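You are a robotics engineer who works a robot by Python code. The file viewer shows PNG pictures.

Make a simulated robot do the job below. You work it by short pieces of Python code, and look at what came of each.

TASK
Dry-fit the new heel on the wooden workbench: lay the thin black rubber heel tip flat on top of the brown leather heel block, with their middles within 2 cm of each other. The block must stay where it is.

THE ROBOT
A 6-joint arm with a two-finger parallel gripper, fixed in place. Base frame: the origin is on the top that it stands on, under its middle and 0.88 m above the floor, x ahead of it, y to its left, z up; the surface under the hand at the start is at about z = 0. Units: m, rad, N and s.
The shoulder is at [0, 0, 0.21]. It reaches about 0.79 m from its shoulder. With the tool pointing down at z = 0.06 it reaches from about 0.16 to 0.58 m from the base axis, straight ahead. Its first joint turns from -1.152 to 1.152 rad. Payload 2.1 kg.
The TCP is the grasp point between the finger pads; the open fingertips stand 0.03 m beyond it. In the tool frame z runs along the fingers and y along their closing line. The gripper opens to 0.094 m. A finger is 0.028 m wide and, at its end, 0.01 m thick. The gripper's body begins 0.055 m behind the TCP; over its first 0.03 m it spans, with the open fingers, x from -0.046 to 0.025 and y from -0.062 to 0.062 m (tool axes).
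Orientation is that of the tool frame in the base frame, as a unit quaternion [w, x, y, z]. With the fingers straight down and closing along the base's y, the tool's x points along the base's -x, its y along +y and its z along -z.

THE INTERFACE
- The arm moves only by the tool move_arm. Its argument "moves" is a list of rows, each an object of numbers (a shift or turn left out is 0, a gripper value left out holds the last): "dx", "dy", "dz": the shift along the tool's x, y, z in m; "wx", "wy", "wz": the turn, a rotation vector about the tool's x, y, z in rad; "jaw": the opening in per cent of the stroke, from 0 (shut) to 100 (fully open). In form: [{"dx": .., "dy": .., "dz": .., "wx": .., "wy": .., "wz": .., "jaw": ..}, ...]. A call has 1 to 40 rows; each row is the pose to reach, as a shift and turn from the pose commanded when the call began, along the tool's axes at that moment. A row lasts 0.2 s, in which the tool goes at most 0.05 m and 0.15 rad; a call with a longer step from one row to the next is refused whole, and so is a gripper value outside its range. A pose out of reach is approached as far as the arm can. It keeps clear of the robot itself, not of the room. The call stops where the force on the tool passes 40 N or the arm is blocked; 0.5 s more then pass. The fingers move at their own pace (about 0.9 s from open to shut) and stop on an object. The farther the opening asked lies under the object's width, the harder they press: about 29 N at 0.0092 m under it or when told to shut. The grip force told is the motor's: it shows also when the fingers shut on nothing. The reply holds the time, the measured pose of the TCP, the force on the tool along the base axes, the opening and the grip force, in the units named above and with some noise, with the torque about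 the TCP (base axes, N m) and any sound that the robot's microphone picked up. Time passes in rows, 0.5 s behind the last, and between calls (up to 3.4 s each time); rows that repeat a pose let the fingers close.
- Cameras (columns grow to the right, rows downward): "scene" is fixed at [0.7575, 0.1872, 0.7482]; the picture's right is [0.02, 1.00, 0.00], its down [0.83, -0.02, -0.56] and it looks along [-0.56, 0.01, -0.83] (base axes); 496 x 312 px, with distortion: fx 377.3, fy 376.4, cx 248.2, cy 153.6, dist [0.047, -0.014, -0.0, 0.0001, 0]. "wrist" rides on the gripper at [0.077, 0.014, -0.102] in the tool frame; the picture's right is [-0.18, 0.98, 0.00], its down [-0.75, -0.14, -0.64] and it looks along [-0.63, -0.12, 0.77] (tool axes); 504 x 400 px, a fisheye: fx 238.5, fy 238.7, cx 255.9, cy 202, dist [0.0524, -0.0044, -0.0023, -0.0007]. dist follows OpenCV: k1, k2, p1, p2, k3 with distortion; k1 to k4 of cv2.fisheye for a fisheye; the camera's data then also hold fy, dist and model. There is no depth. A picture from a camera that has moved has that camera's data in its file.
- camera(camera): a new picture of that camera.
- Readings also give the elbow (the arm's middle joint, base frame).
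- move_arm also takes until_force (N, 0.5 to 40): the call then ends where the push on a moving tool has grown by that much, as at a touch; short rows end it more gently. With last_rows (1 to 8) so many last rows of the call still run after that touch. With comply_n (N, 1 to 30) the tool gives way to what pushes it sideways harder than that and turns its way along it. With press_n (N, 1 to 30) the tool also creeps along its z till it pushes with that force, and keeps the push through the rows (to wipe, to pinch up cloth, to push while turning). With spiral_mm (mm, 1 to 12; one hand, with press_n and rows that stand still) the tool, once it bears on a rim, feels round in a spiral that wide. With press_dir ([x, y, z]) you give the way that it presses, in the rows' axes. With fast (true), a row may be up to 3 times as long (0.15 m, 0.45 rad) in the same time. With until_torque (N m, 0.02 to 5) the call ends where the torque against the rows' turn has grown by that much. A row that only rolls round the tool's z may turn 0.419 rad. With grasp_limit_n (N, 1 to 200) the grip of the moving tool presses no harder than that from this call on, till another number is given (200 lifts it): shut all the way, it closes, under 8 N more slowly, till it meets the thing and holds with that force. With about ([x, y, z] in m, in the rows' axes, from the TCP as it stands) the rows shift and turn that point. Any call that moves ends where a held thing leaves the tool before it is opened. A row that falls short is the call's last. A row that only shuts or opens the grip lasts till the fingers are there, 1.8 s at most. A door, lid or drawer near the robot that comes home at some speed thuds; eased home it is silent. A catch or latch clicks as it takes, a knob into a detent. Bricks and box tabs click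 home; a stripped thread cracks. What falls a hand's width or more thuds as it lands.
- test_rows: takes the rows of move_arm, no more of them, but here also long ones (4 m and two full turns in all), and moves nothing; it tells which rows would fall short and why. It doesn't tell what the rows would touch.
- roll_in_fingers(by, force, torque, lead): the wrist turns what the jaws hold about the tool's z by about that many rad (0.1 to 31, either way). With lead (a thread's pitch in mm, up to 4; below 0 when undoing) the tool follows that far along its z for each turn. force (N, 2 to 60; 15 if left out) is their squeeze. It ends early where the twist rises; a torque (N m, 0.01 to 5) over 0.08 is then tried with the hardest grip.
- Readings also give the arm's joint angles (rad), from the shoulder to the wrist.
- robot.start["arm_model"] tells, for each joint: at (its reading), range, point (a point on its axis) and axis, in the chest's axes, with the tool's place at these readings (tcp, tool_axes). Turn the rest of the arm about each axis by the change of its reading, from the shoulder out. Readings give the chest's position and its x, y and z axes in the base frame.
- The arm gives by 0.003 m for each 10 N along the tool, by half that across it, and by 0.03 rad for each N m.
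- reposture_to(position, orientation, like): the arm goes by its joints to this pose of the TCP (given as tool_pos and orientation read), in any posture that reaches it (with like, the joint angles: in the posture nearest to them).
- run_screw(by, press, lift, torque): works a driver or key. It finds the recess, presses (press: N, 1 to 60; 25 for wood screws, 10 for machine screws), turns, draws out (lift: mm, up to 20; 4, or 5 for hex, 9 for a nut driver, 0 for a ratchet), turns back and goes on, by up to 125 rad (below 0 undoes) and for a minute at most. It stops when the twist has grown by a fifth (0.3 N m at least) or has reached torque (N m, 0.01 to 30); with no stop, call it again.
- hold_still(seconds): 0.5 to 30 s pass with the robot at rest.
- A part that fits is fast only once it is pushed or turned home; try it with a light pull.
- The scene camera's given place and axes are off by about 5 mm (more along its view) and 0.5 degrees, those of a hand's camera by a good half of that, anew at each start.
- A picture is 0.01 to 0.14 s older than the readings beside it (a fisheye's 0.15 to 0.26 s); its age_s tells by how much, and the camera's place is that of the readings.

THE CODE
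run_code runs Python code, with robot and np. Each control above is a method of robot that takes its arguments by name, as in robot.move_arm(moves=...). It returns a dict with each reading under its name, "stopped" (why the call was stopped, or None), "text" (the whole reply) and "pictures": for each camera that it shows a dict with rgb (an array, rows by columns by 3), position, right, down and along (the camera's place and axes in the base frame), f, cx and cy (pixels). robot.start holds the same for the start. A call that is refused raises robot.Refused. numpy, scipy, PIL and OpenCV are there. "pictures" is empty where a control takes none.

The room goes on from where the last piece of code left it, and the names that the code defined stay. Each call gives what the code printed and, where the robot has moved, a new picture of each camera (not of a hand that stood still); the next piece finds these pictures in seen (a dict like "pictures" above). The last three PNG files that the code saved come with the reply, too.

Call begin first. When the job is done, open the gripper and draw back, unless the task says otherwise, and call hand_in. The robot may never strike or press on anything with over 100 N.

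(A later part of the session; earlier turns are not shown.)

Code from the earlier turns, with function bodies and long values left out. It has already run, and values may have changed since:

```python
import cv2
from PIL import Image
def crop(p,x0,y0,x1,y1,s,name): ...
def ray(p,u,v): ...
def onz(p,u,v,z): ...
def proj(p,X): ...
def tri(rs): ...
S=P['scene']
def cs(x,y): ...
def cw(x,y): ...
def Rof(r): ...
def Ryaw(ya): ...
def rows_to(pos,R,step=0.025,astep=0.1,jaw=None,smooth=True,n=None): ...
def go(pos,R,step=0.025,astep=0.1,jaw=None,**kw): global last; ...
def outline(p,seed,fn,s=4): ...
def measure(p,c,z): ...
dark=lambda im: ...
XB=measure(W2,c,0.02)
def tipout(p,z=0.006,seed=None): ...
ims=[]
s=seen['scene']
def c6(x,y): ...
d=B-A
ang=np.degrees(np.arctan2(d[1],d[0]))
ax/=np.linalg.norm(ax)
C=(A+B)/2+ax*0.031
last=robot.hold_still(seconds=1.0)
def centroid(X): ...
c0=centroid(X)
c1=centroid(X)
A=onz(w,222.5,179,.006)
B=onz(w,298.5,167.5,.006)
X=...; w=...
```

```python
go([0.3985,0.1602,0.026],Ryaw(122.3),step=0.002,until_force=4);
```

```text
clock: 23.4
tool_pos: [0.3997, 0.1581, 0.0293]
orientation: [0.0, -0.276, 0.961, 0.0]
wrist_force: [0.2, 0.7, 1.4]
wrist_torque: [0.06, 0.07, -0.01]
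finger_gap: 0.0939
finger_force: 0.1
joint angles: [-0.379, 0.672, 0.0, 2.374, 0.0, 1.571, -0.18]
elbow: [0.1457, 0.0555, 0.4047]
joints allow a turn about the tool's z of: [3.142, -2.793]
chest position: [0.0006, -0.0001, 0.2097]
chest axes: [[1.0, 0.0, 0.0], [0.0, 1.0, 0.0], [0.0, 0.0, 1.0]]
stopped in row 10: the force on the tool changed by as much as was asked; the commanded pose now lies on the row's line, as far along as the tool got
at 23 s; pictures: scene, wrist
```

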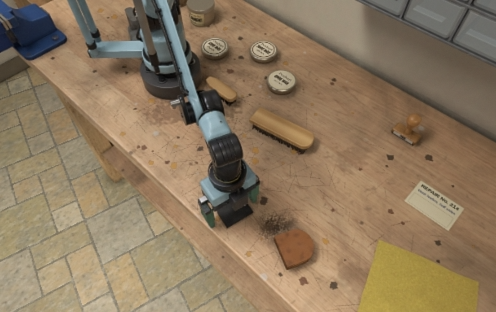

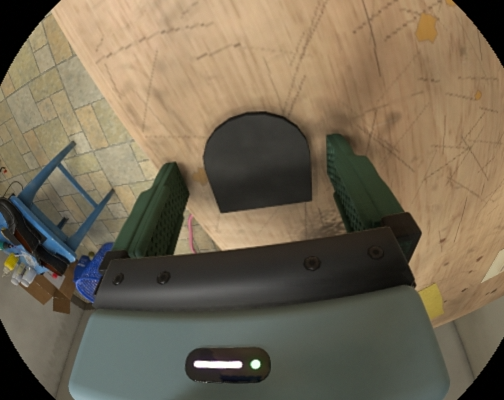

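```python
last=robot.move_arm(moves=[{'dz':-0.0013},{'dz':-0.0013}]);print(last['tool_pos'],last['wrist_force'])
last=robot.move_arm(moves=[{'jaw':80}]*2+[{'jaw':55}]*6,grasp_limit_n=15);print(last['text'])
```

```text
[0.4, 0.159, 0.0311] [0.7, 0.8, 0.3]
clock: 27.1
tool_pos: [0.4, 0.159, 0.0312]
orientation: [0.001, -0.276, 0.961, 0.0]
wrist_force: [-0.2, 0.0, 0.1]
mean force: [0.03, -0.18, 0.04]
wrist_torque: [0.04, 0.0, 0.02]
finger_gap: 0.0651
finger_force: 12.6
joint angles: [-0.379, 0.668, 0.0, 2.37, 0.0, 1.569, -0.18]
elbow: [0.1452, 0.0553, 0.4038]
joints allow a turn about the tool's z of: [3.142, -2.793]
chest position: [0.0006, -0.0001, 0.2097]
chest axes: [[1.0, 0.0, 0.0], [0.0, 1.0, 0.0], [0.0, 0.0, 1.0]]
at 27 s; pictures: scene, wrist
```

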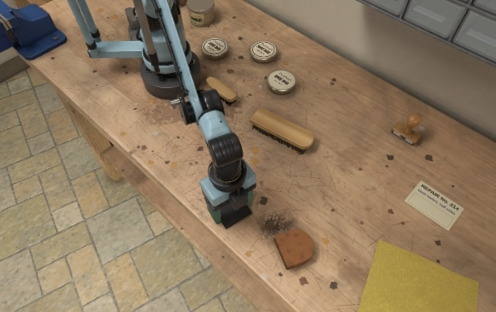

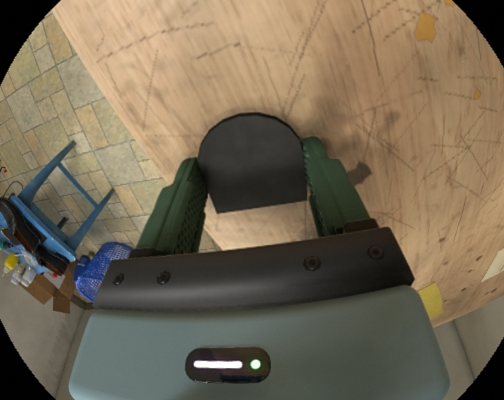

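```python
Wg=seen['wrist'];pg=np.array(last['tool_pos']);Rg=Rof(last)
go([0.400,0.159,0.08],Ryaw(122.1),step=0.007);
w=robot.camera(camera='wrist')['pictures']['wrist']
Image.fromarray(np.hstack([Wg['rgb'][90:240,170:340],w['rgb'][90:240,170:340]])).resize((1360,600),Image.BICUBIC).save('a.png')
```

```text
clock: 28.8
tool_pos: [0.4, 0.1597, 0.0801]
orientation: [0.001, -0.276, 0.961, 0.0]
wrist_force: [-0.4, 0.1, -1.1]
wrist_torque: [-0.03, 0.01, 0.0]
finger_gap: 0.0651
finger_force: 12.5
joint angles: [-0.379, 0.545, 0.0, 2.208, 0.0, 1.569, -0.18]
elbow: [0.12, 0.0477, 0.4233]
joints allow a turn about the tool's z of: [3.142, -2.793]
chest position: [0.0006, -0.0001, 0.2097]
chest axes: [[1.0, 0.0, 0.0], [0.0, 1.0, 0.0], [0.0, 0.0, 1.0]]
at 29 s; pictures: scene, wrist, a.png
```

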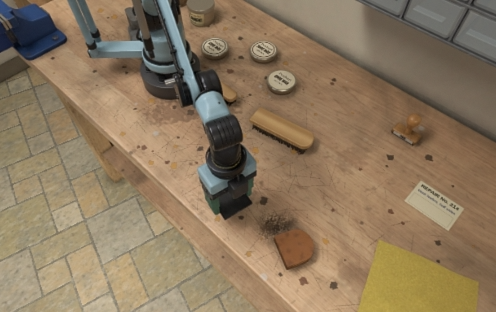

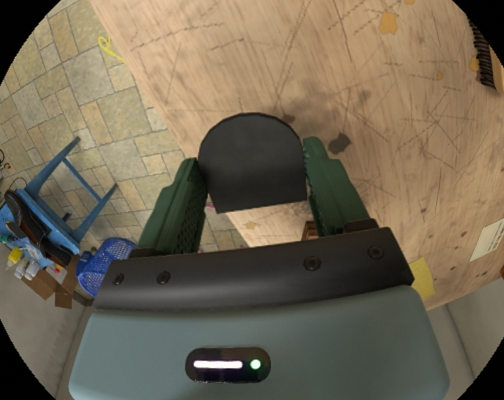

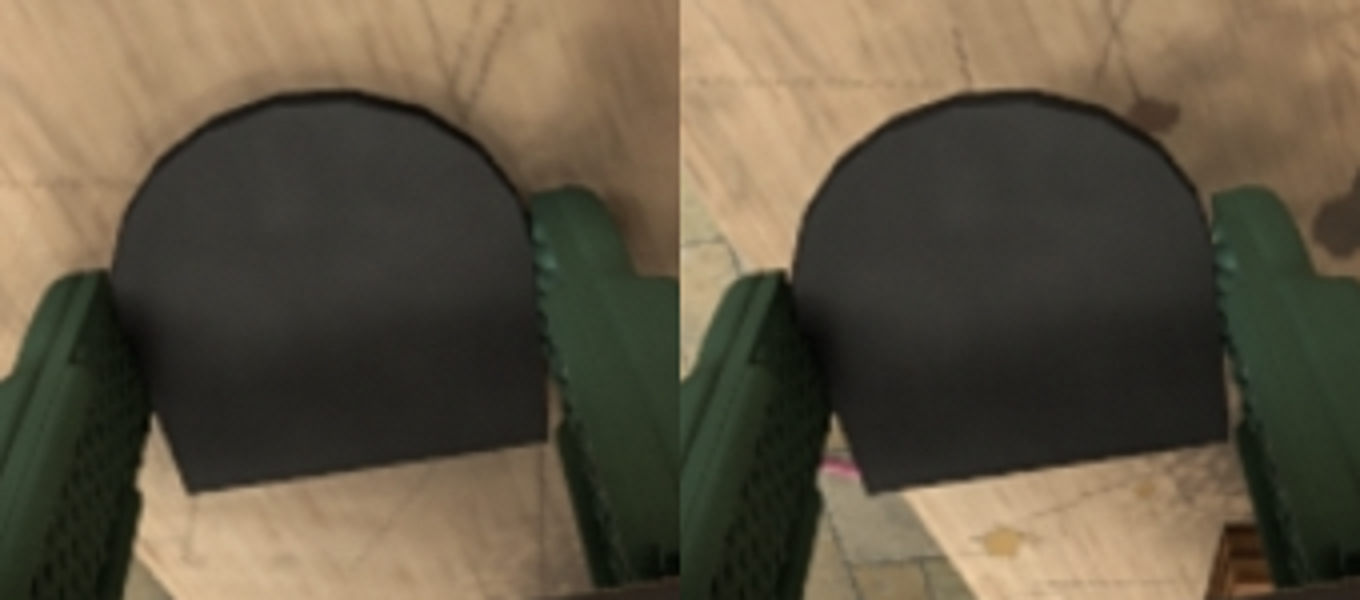

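```python
TA=onz(Wg,170+188/4-.4,90+493/4-.4,.006);TB=onz(Wg,170+547/4-.4,90+441/4-.4,.006)
tA=Rg.inv().apply(TA-pg);tB=Rg.inv().apply(TB-pg);print(tA,tB)
dang=np.degrees(np.arctan2(*(TB-TA)[1::-1]))-122.1;print(dang)
BA=np.array([0.4685,0.2450,0]);BB=np.array([0.5312,0.2663,0])
yaw=18.8-dang
Rp=Ryaw(yaw);tp=(BA+BB)/2-Rp.apply((tA+tB)/2);print(yaw,tp)
go([tp[0],tp[1],0.085],Rp,step=0.012,astep=0.08);
```

```text
[-0.0317 -0.034   0.0253] [-0.0314  0.0306  0.0252]
0.1888058715180705
18.61119412848193 [0.4914 0.2861 0.0253]
clock: 33.9
tool_pos: [0.4908, 0.2847, 0.0855]
orientation: [0.0, 0.58, 0.815, -0.002]
wrist_force: [0.0, 0.3, 0.4]
wrist_torque: [0.0, -0.01, 0.01]
finger_gap: 0.0651
finger_force: 12.2
joint angles: [-0.527, 1.094, 0.0, 1.747, -0.002, 1.574, 1.766]
elbow: [0.1926, 0.1128, 0.3248]
joints allow a turn about the tool's z of: [1.222, -4.712]
chest position: [0.0006, -0.0001, 0.2097]
chest axes: [[1.0, 0.0, 0.0], [0.0, 1.0, 0.0], [0.0, 0.0, 1.0]]
at 34 s; pictures: scene, wrist
```

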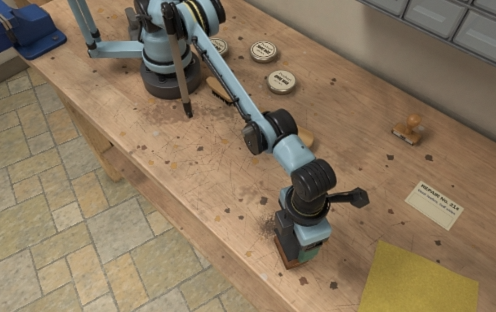

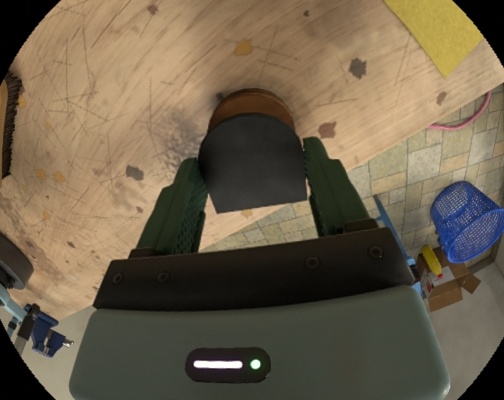

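```python
def overlay(p,Xs,box,s,name):
    x0,y0,x1,y1=box
    im=np.array(Image.fromarray(p['rgb']).crop(box).resize(((x1-x0)*s,(y1-y0)*s),Image.BICUBIC))
    for X,col in Xs:
        q=((proj(p,X)-[x0,y0]+.5)*s).astype(np.int32); cv2.polylines(im,[q],True,col,1)
    Image.fromarray(im).save(name)
B3=np.c_[XB,np.full(len(XB),.02)]
overlay(seen['wrist'],[(B3,(0,255,0))],(170,70,340,240),5,'a.png')
overlay(seen['scene'],[(B3,(0,255,0))],(250,200,350,290),8,'b.png')
```

```text
at 34 s; pictures: a.png, b.png
```

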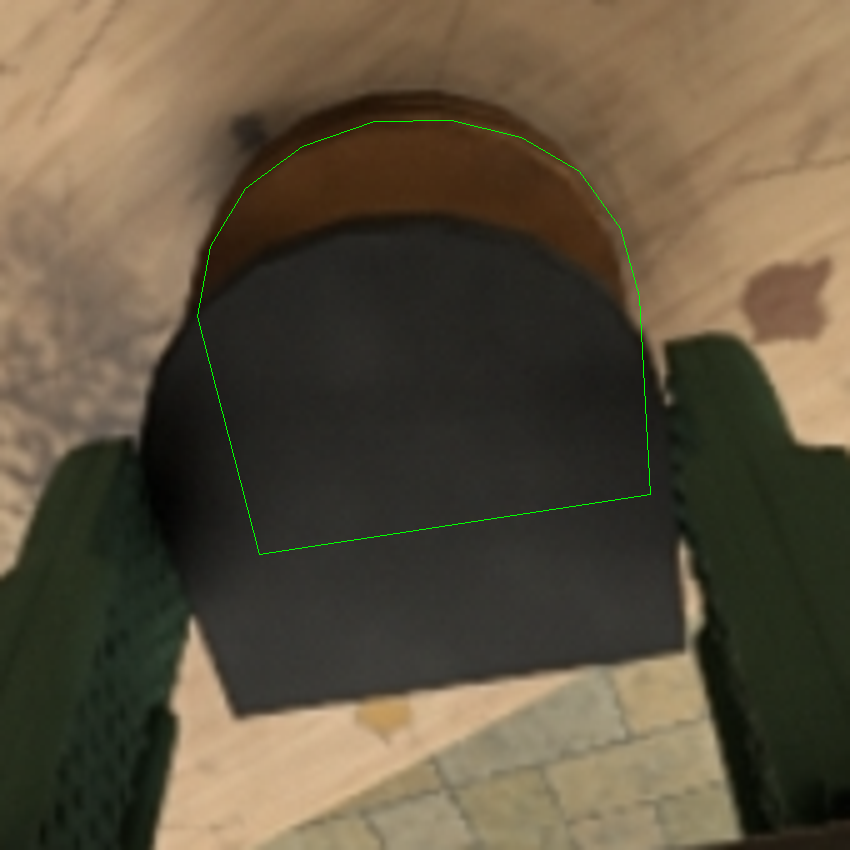

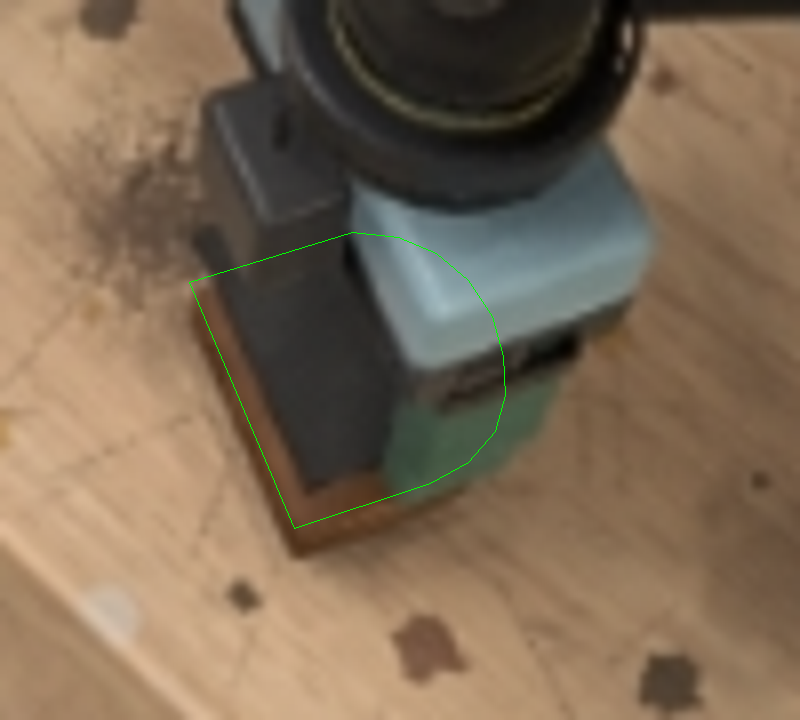

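```python
go([0.4895,0.2852,0.059],Ryaw(18.6),step=0.006);
w=robot.camera(camera='wrist')['pictures']['wrist']
overlay(w,[(B3,(0,255,0))],(170,70,340,240),5,'a.png')
```

```text
clock: 35.4
tool_pos: [0.4888, 0.2854, 0.0571]
orientation: [0.0, 0.584, 0.812, -0.002]
wrist_force: [1.2, 0.5, 0.7]
wrist_torque: [0.0, -0.02, 0.02]
finger_gap: 0.0651
finger_force: 12.6
joint angles: [-0.531, 1.124, 0.0, 1.826, -0.002, 1.574, 1.777]
elbow: [0.1917, 0.1118, 0.3172]
joints allow a turn about the tool's z of: [1.222, -4.712]
chest position: [0.0006, -0.0001, 0.2097]
chest axes: [[1.0, 0.0, 0.0], [0.0, 1.0, 0.0], [0.0, 0.0, 1.0]]
at 35 s; pictures: scene, wrist, a.png
```

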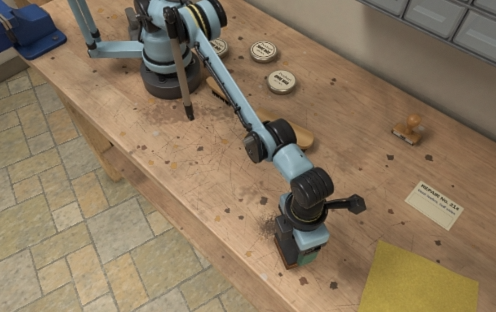

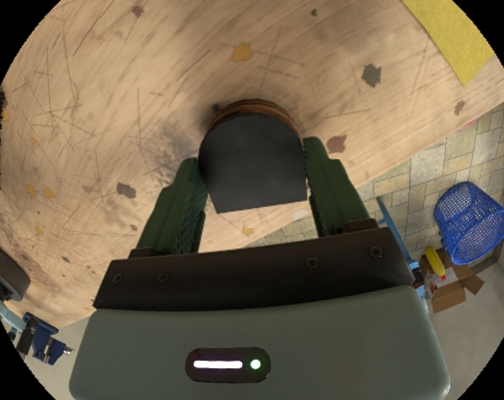

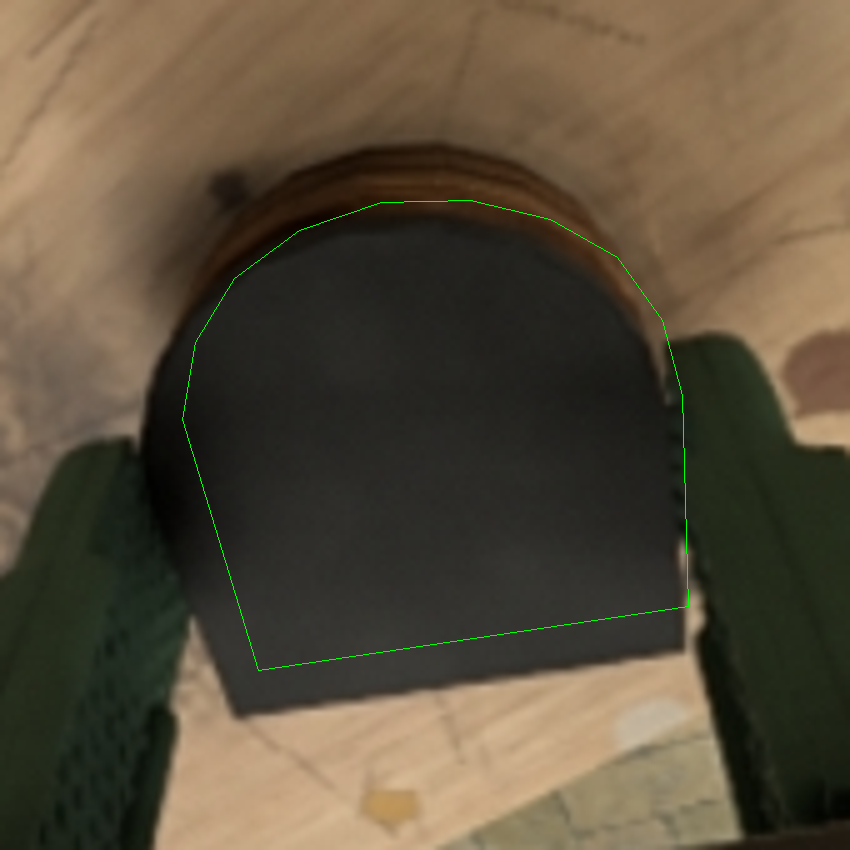

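```python
last=robot.move_arm(moves=[{'dz':0.001*i} for i in range(1,14)],until_force=3);print(last['text'])
last=robot.hold_still(seconds=0.6);print(last['text'])
w=robot.camera(camera='wrist')['pictures']['wrist']
crop(w,170,70,340,240,5,'a.png')
```

```text
clock: 37.5
tool_pos: [0.4893, 0.2871, 0.0541]
orientation: [0.001, 0.584, 0.812, -0.001]
wrist_force: [-0.1, 0.1, 0.4]
wrist_torque: [-0.01, 0.04, -0.01]
finger_gap: 0.0651
finger_force: 12.7
joint angles: [-0.531, 1.131, 0.0, 1.843, -0.002, 1.574, 1.778]
elbow: [0.1942, 0.1159, 0.3171]
joints allow a turn about the tool's z of: [1.222, -4.712]
chest position: [0.0006, -0.0001, 0.2097]
chest axes: [[1.0, 0.0, 0.0], [0.0, 1.0, 0.0], [0.0, 0.0, 1.0]]
stopped in row 8: the force on the tool changed by as much as was asked; the commanded pose now lies on the row's line, as far along as the tool got
clock: 38.1
tool_pos: [0.4893, 0.2871, 0.0541]
orientation: [0.0, 0.584, 0.812, -0.002]
wrist_force: [0.0, 0.6, -0.3]
mean force: [0.21, -0.25, 0.15]
wrist_torque: [0.01, -0.04, -0.01]
finger_gap: 0.0651
finger_force: 12.6
joint angles: [-0.531, 1.133, 0.0, 1.843, -0.002, 1.574, 1.778]
elbow: [0.1942, 0.1159, 0.3171]
chest position: [0.0006, -0.0001, 0.2097]
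chest axes: [[1.0, 0.0, 0.0], [0.0, 1.0, 0.0], [0.0, 0.0, 1.0]]
at 38 s; pictures: scene, wrist, a.png
```

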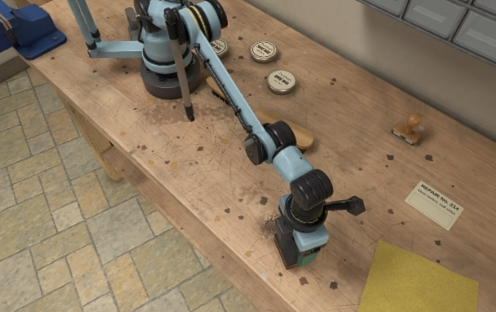

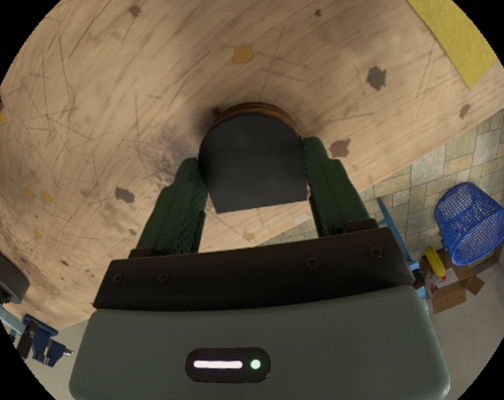

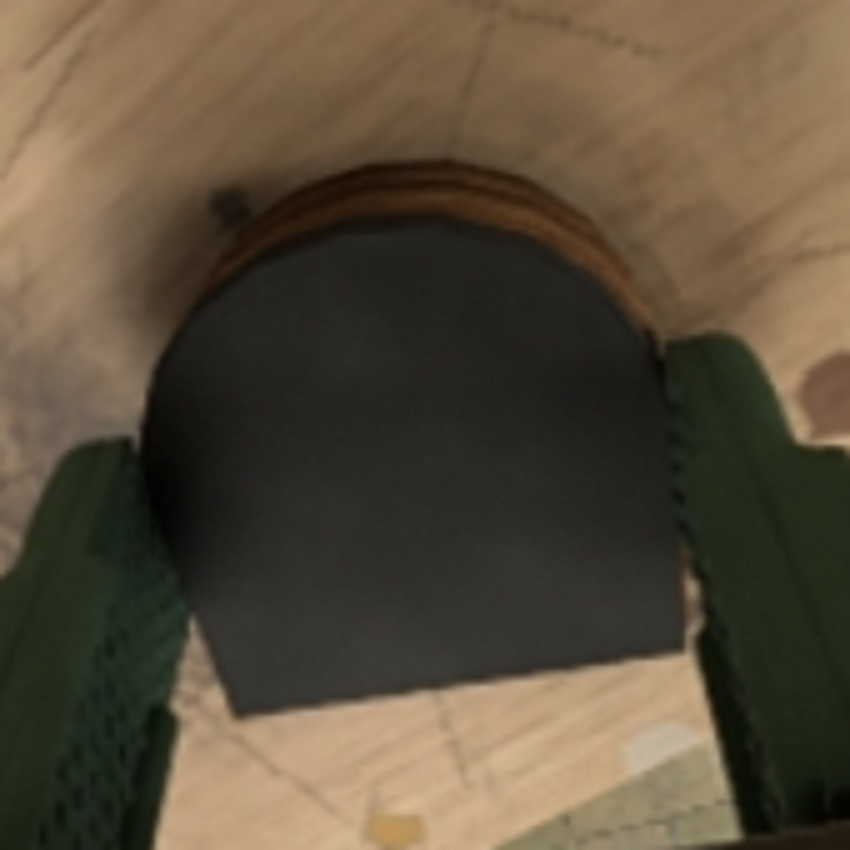

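```python
for i in range(6):
    last=robot.move_arm(moves=[{'dz':0.0007}]*4)
    print(last['tool_pos'],last['wrist_force'],last.get('mean force'),last['wrist_torque'])
    f=last.get('mean force',last['wrist_force'])
    if f[2]>1.2: break
```

```text
[0.4893, 0.2871, 0.054] [-0.3, 0.0, 2.7] [-0.42, 0.02, 2.55] [0.04, -0.04, 0.0]
at 39 s; pictures: scene, wrist
```

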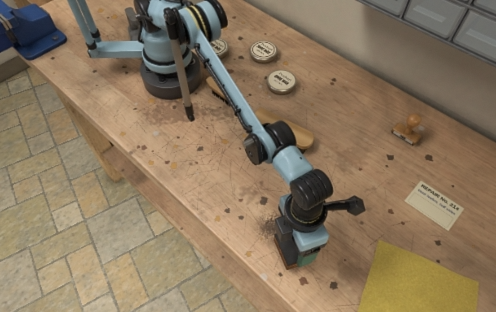

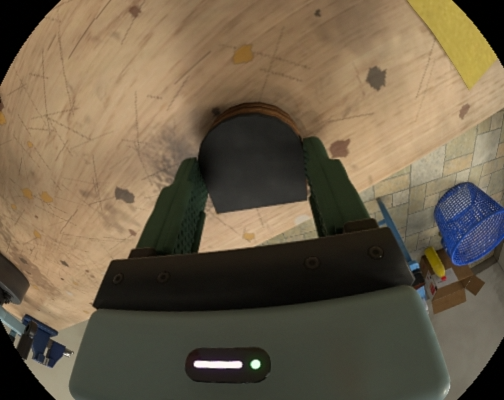

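```python
last=robot.move_arm(moves=[{'dz':-0.0005}]*2+[{'dz':-0.0005,'jaw':j} for j in (72,76,82,90,100,100,100,100)]);print(last['text'])
if last['finger_gap']>0.09:
    go([0.4893,0.2871,0.13],Ryaw(18.6),step=0.012)
    w=robot.camera(camera='wrist')['pictures']['wrist']
    crop(w,200,60,310,170,8,'a.png')
```

```text
clock: 41.6
tool_pos: [0.4894, 0.2863, 0.0522]
orientation: [0.0, 0.586, 0.81, -0.001]
wrist_force: [-0.6, -0.5, 0.8]
mean force: [-0.08, 0.13, 0.47]
wrist_torque: [-0.01, 0.02, -0.02]
finger_gap: 0.0941
finger_force: 0.1
joint angles: [-0.531, 1.131, 0.0, 1.848, 0.0, 1.571, 1.782]
elbow: [0.1951, 0.114, 0.3181]
joints allow a turn about the tool's z of: [1.222, -4.712]
chest position: [0.0006, -0.0001, 0.2097]
chest axes: [[1.0, 0.0, 0.0], [0.0, 1.0, 0.0], [0.0, 0.0, 1.0]]
clock: 43.4
tool_pos: [0.4895, 0.2867, 0.1312]
orientation: [0.0, 0.586, 0.81, -0.001]
wrist_force: [0.2, -0.8, -0.2]
wrist_torque: [-0.04, 0.03, -0.01]
finger_gap: 0.0941
finger_force: 0.0
joint angles: [-0.529, 1.052, 0.0, 1.599, 0.0, 1.571, 1.78]
elbow: [0.1862, 0.1084, 0.3333]
joints allow a turn about the tool's z of: [1.222, -4.712]
chest position: [0.0006, -0.0001, 0.2097]
chest axes: [[1.0, 0.0, 0.0], [0.0, 1.0, 0.0], [0.0, 0.0, 1.0]]
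at 43 s; pictures: scene, wrist, a.png
```

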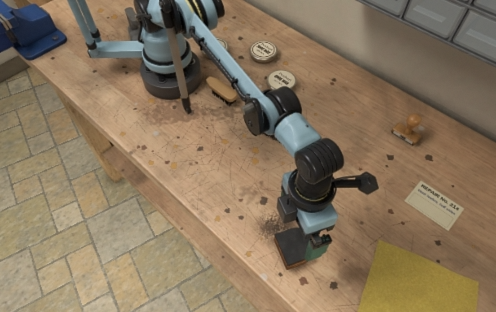

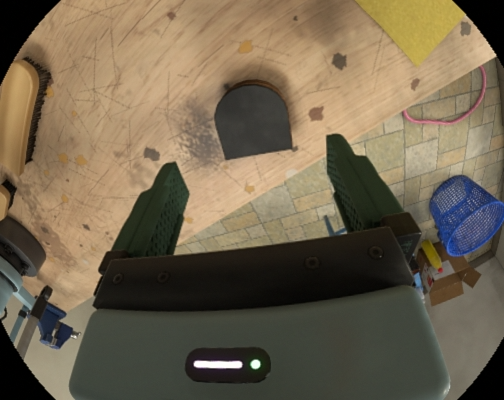

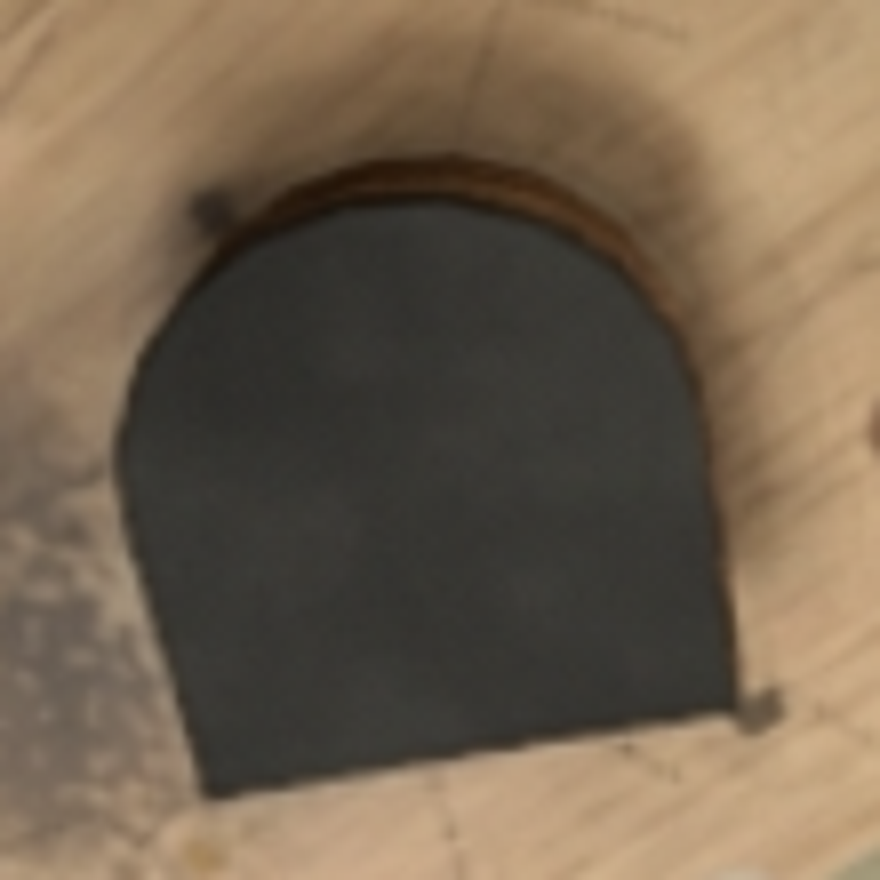

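```python
go([0.42,0.27,0.20],Ryaw(40),step=0.02)
go([0.24,0.245,0.25],Ryaw(90),step=0.025)
s0=robot.camera(camera='scene')['pictures']['scene']
last=robot.hold_still(seconds=5)
s=robot.camera(camera='scene')['pictures']['scene'];w=robot.camera(camera='wrist')['pictures']['wrist']
measure(s0,tipout(s0,seed=(294,248)),0.028)
measure(s,tipout(s,seed=(294,248)),0.028)
brown=lambda im:(im[...,0]/(im[...,2]+1)>1.9)
measure(S,outline(S,(294,248),brown),0.02)
Image.fromarray(np.hstack([S['rgb'][210:290,255:335],s['rgb'][210:290,255:335]])).resize((1280,640),Image.BICUBIC).save('a.png')
u,v=proj(w,[0.49,0.286,0.02])[0].astype(int);crop(w,u-40,v-35,u+40,v+35,9,'b.png')
Image.fromarray(np.vstack([S['rgb'],s['rgb']])).resize((992,1248),Image.BICUBIC).save('c.png')
```

```text
clock: 44.9
tool_pos: [0.4191, 0.2704, 0.1991]
orientation: [-0.001, 0.42, 0.908, 0.002]
wrist_force: [-0.6, 0.7, 0.9]
wrist_torque: [-0.01, -0.02, 0.06]
finger_gap: 0.0941
finger_force: 0.0
joint angles: [-0.571, 0.639, 0.0, 1.634, 0.005, 1.569, 1.436]
elbow: [0.1248, 0.082, 0.4095]
joints allow a turn about the tool's z of: [1.571, -4.363]
chest position: [0.0006, -0.0001, 0.2097]
chest axes: [[1.0, 0.0, 0.0], [0.0, 1.0, 0.0], [0.0, 0.0, 1.0]]
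clock: 47.2
tool_pos: [0.2393, 0.2435, 0.2493]
orientation: [0.004, 0.001, 1.0, 0.0]
wrist_force: [0.2, 0.1, 0.7]
wrist_torque: [0.02, 0.01, 0.01]
finger_gap: 0.0941
finger_force: 0.0
joint angles: [-0.798, -0.042, 0.0, 1.628, -0.003, 1.564, 0.798]
elbow: [-0.006, -0.0076, 0.4606]
joints allow a turn about the tool's z of: [2.094, -3.665]
chest position: [0.0006, -0.0001, 0.2097]
chest axes: [[1.0, 0.0, 0.0], [0.0, 1.0, 0.0], [0.0, 0.0, 1.0]]
rect ((488.90594482421875, 288.16998291015625), (66.93827056884766, 66.6634521484375), 18.668209075927734) centroid 490.0669381543927 285.5909961096279
rect ((488.8266296386719, 288.1605529785156), (66.99320983886719, 66.64234161376953), 18.87746238708496) centroid 490.0812278123121 285.5847645792616
rect ((492.8255615234375, 288.1758117675781), (73.02976989746094, 73.58309173583984), 19.293689727783203) centroid 493.4419198017536 285.0010607534682
at 52 s; pictures: scene, wrist, a.png, b.png, c.png
```

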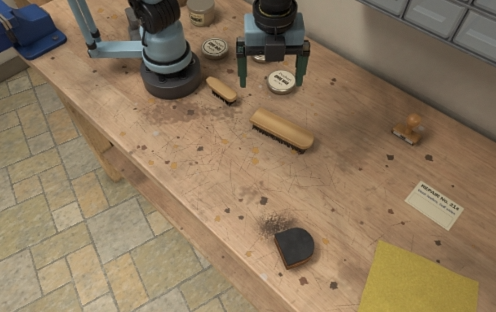

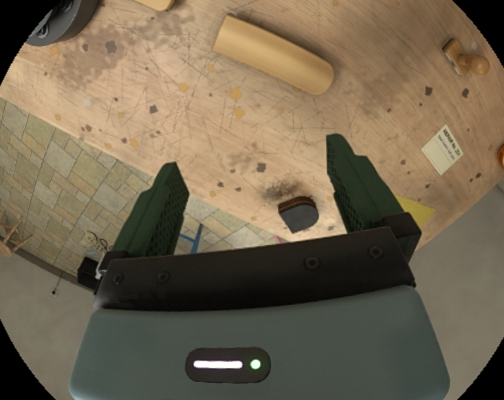

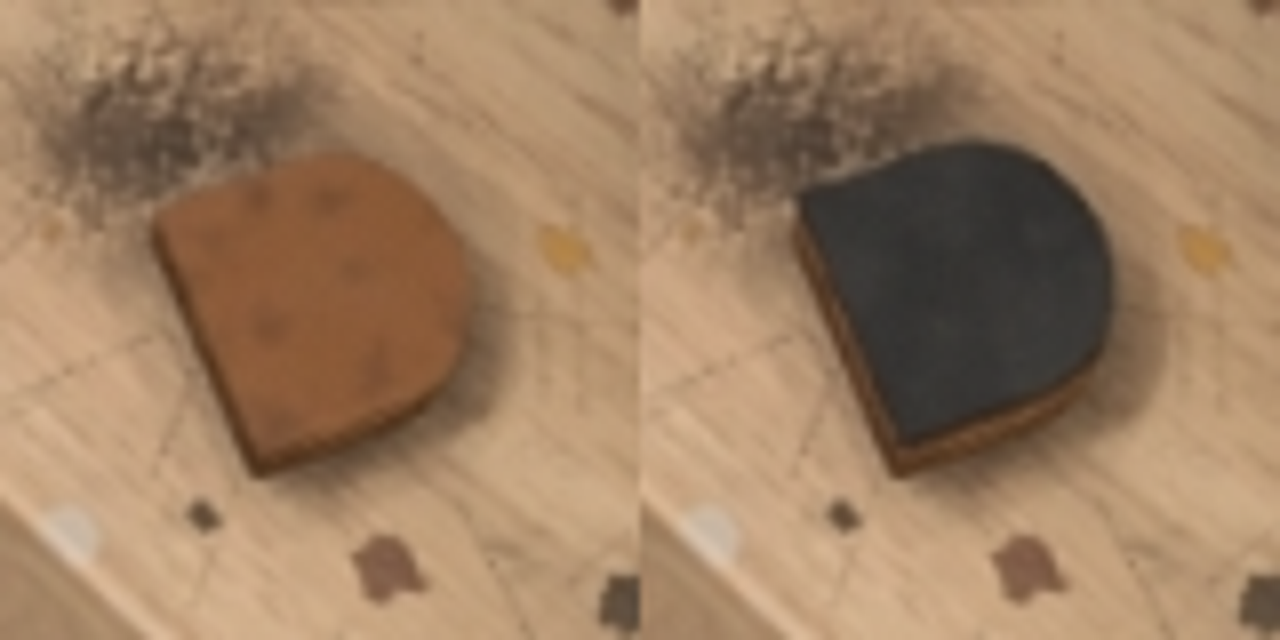

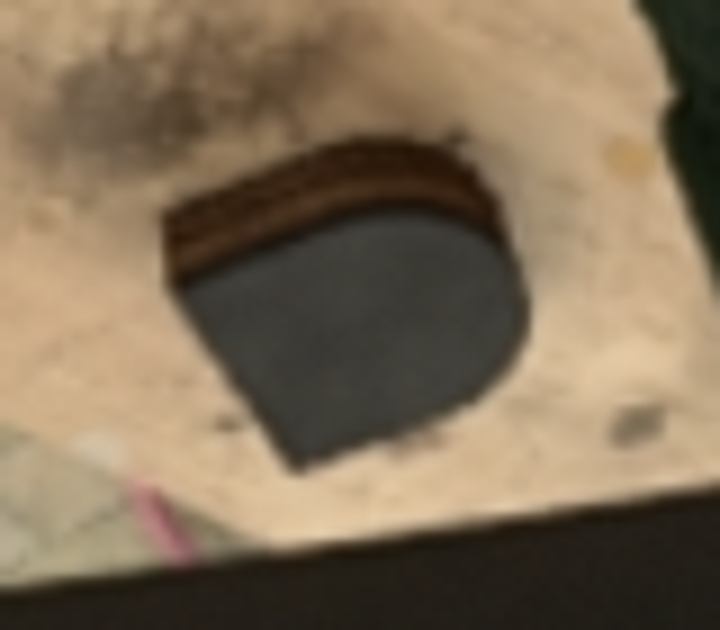

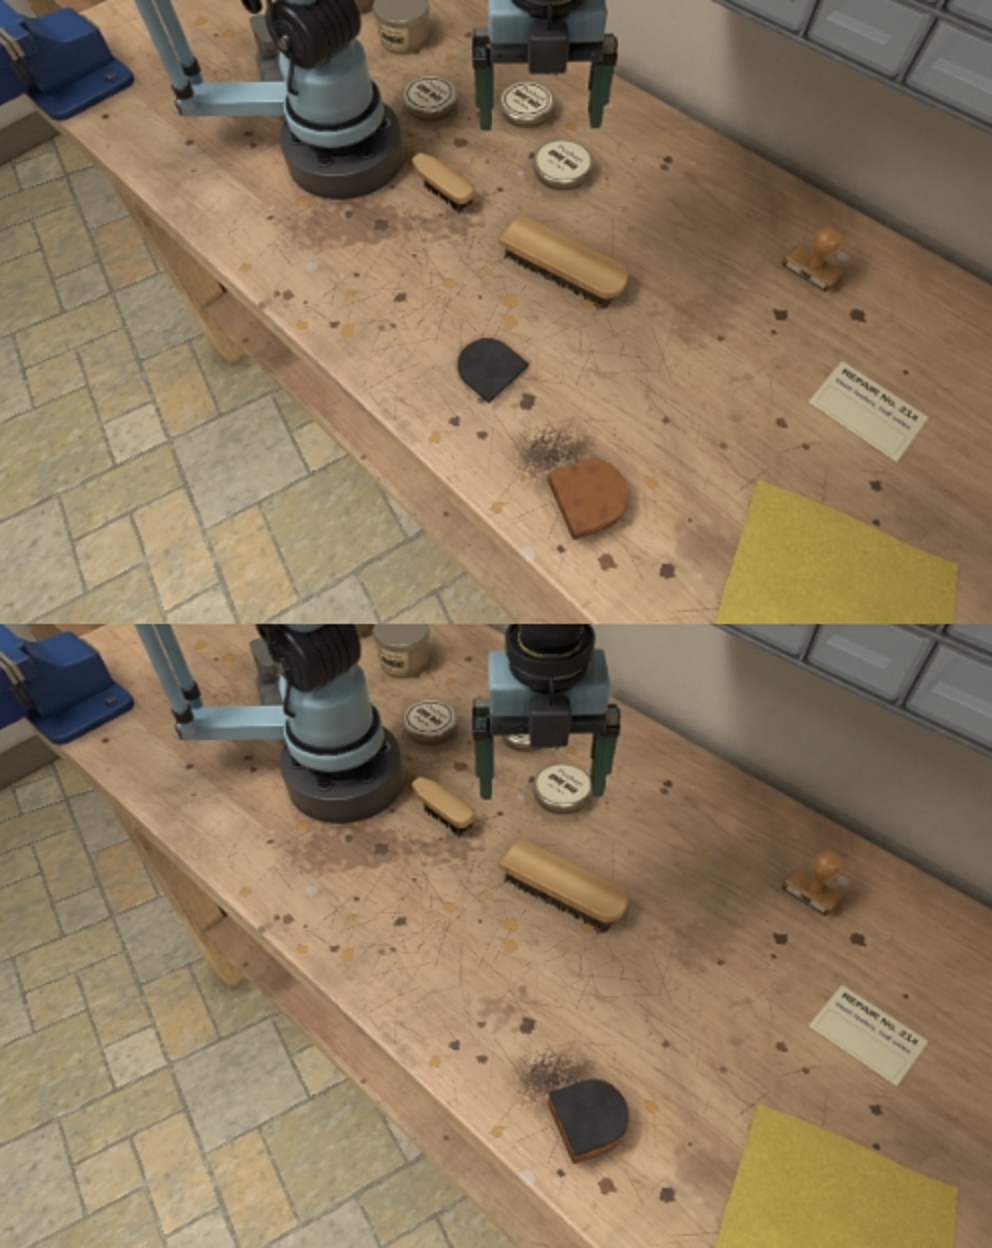

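Request:
hand_in()

```text
Handed in.
```

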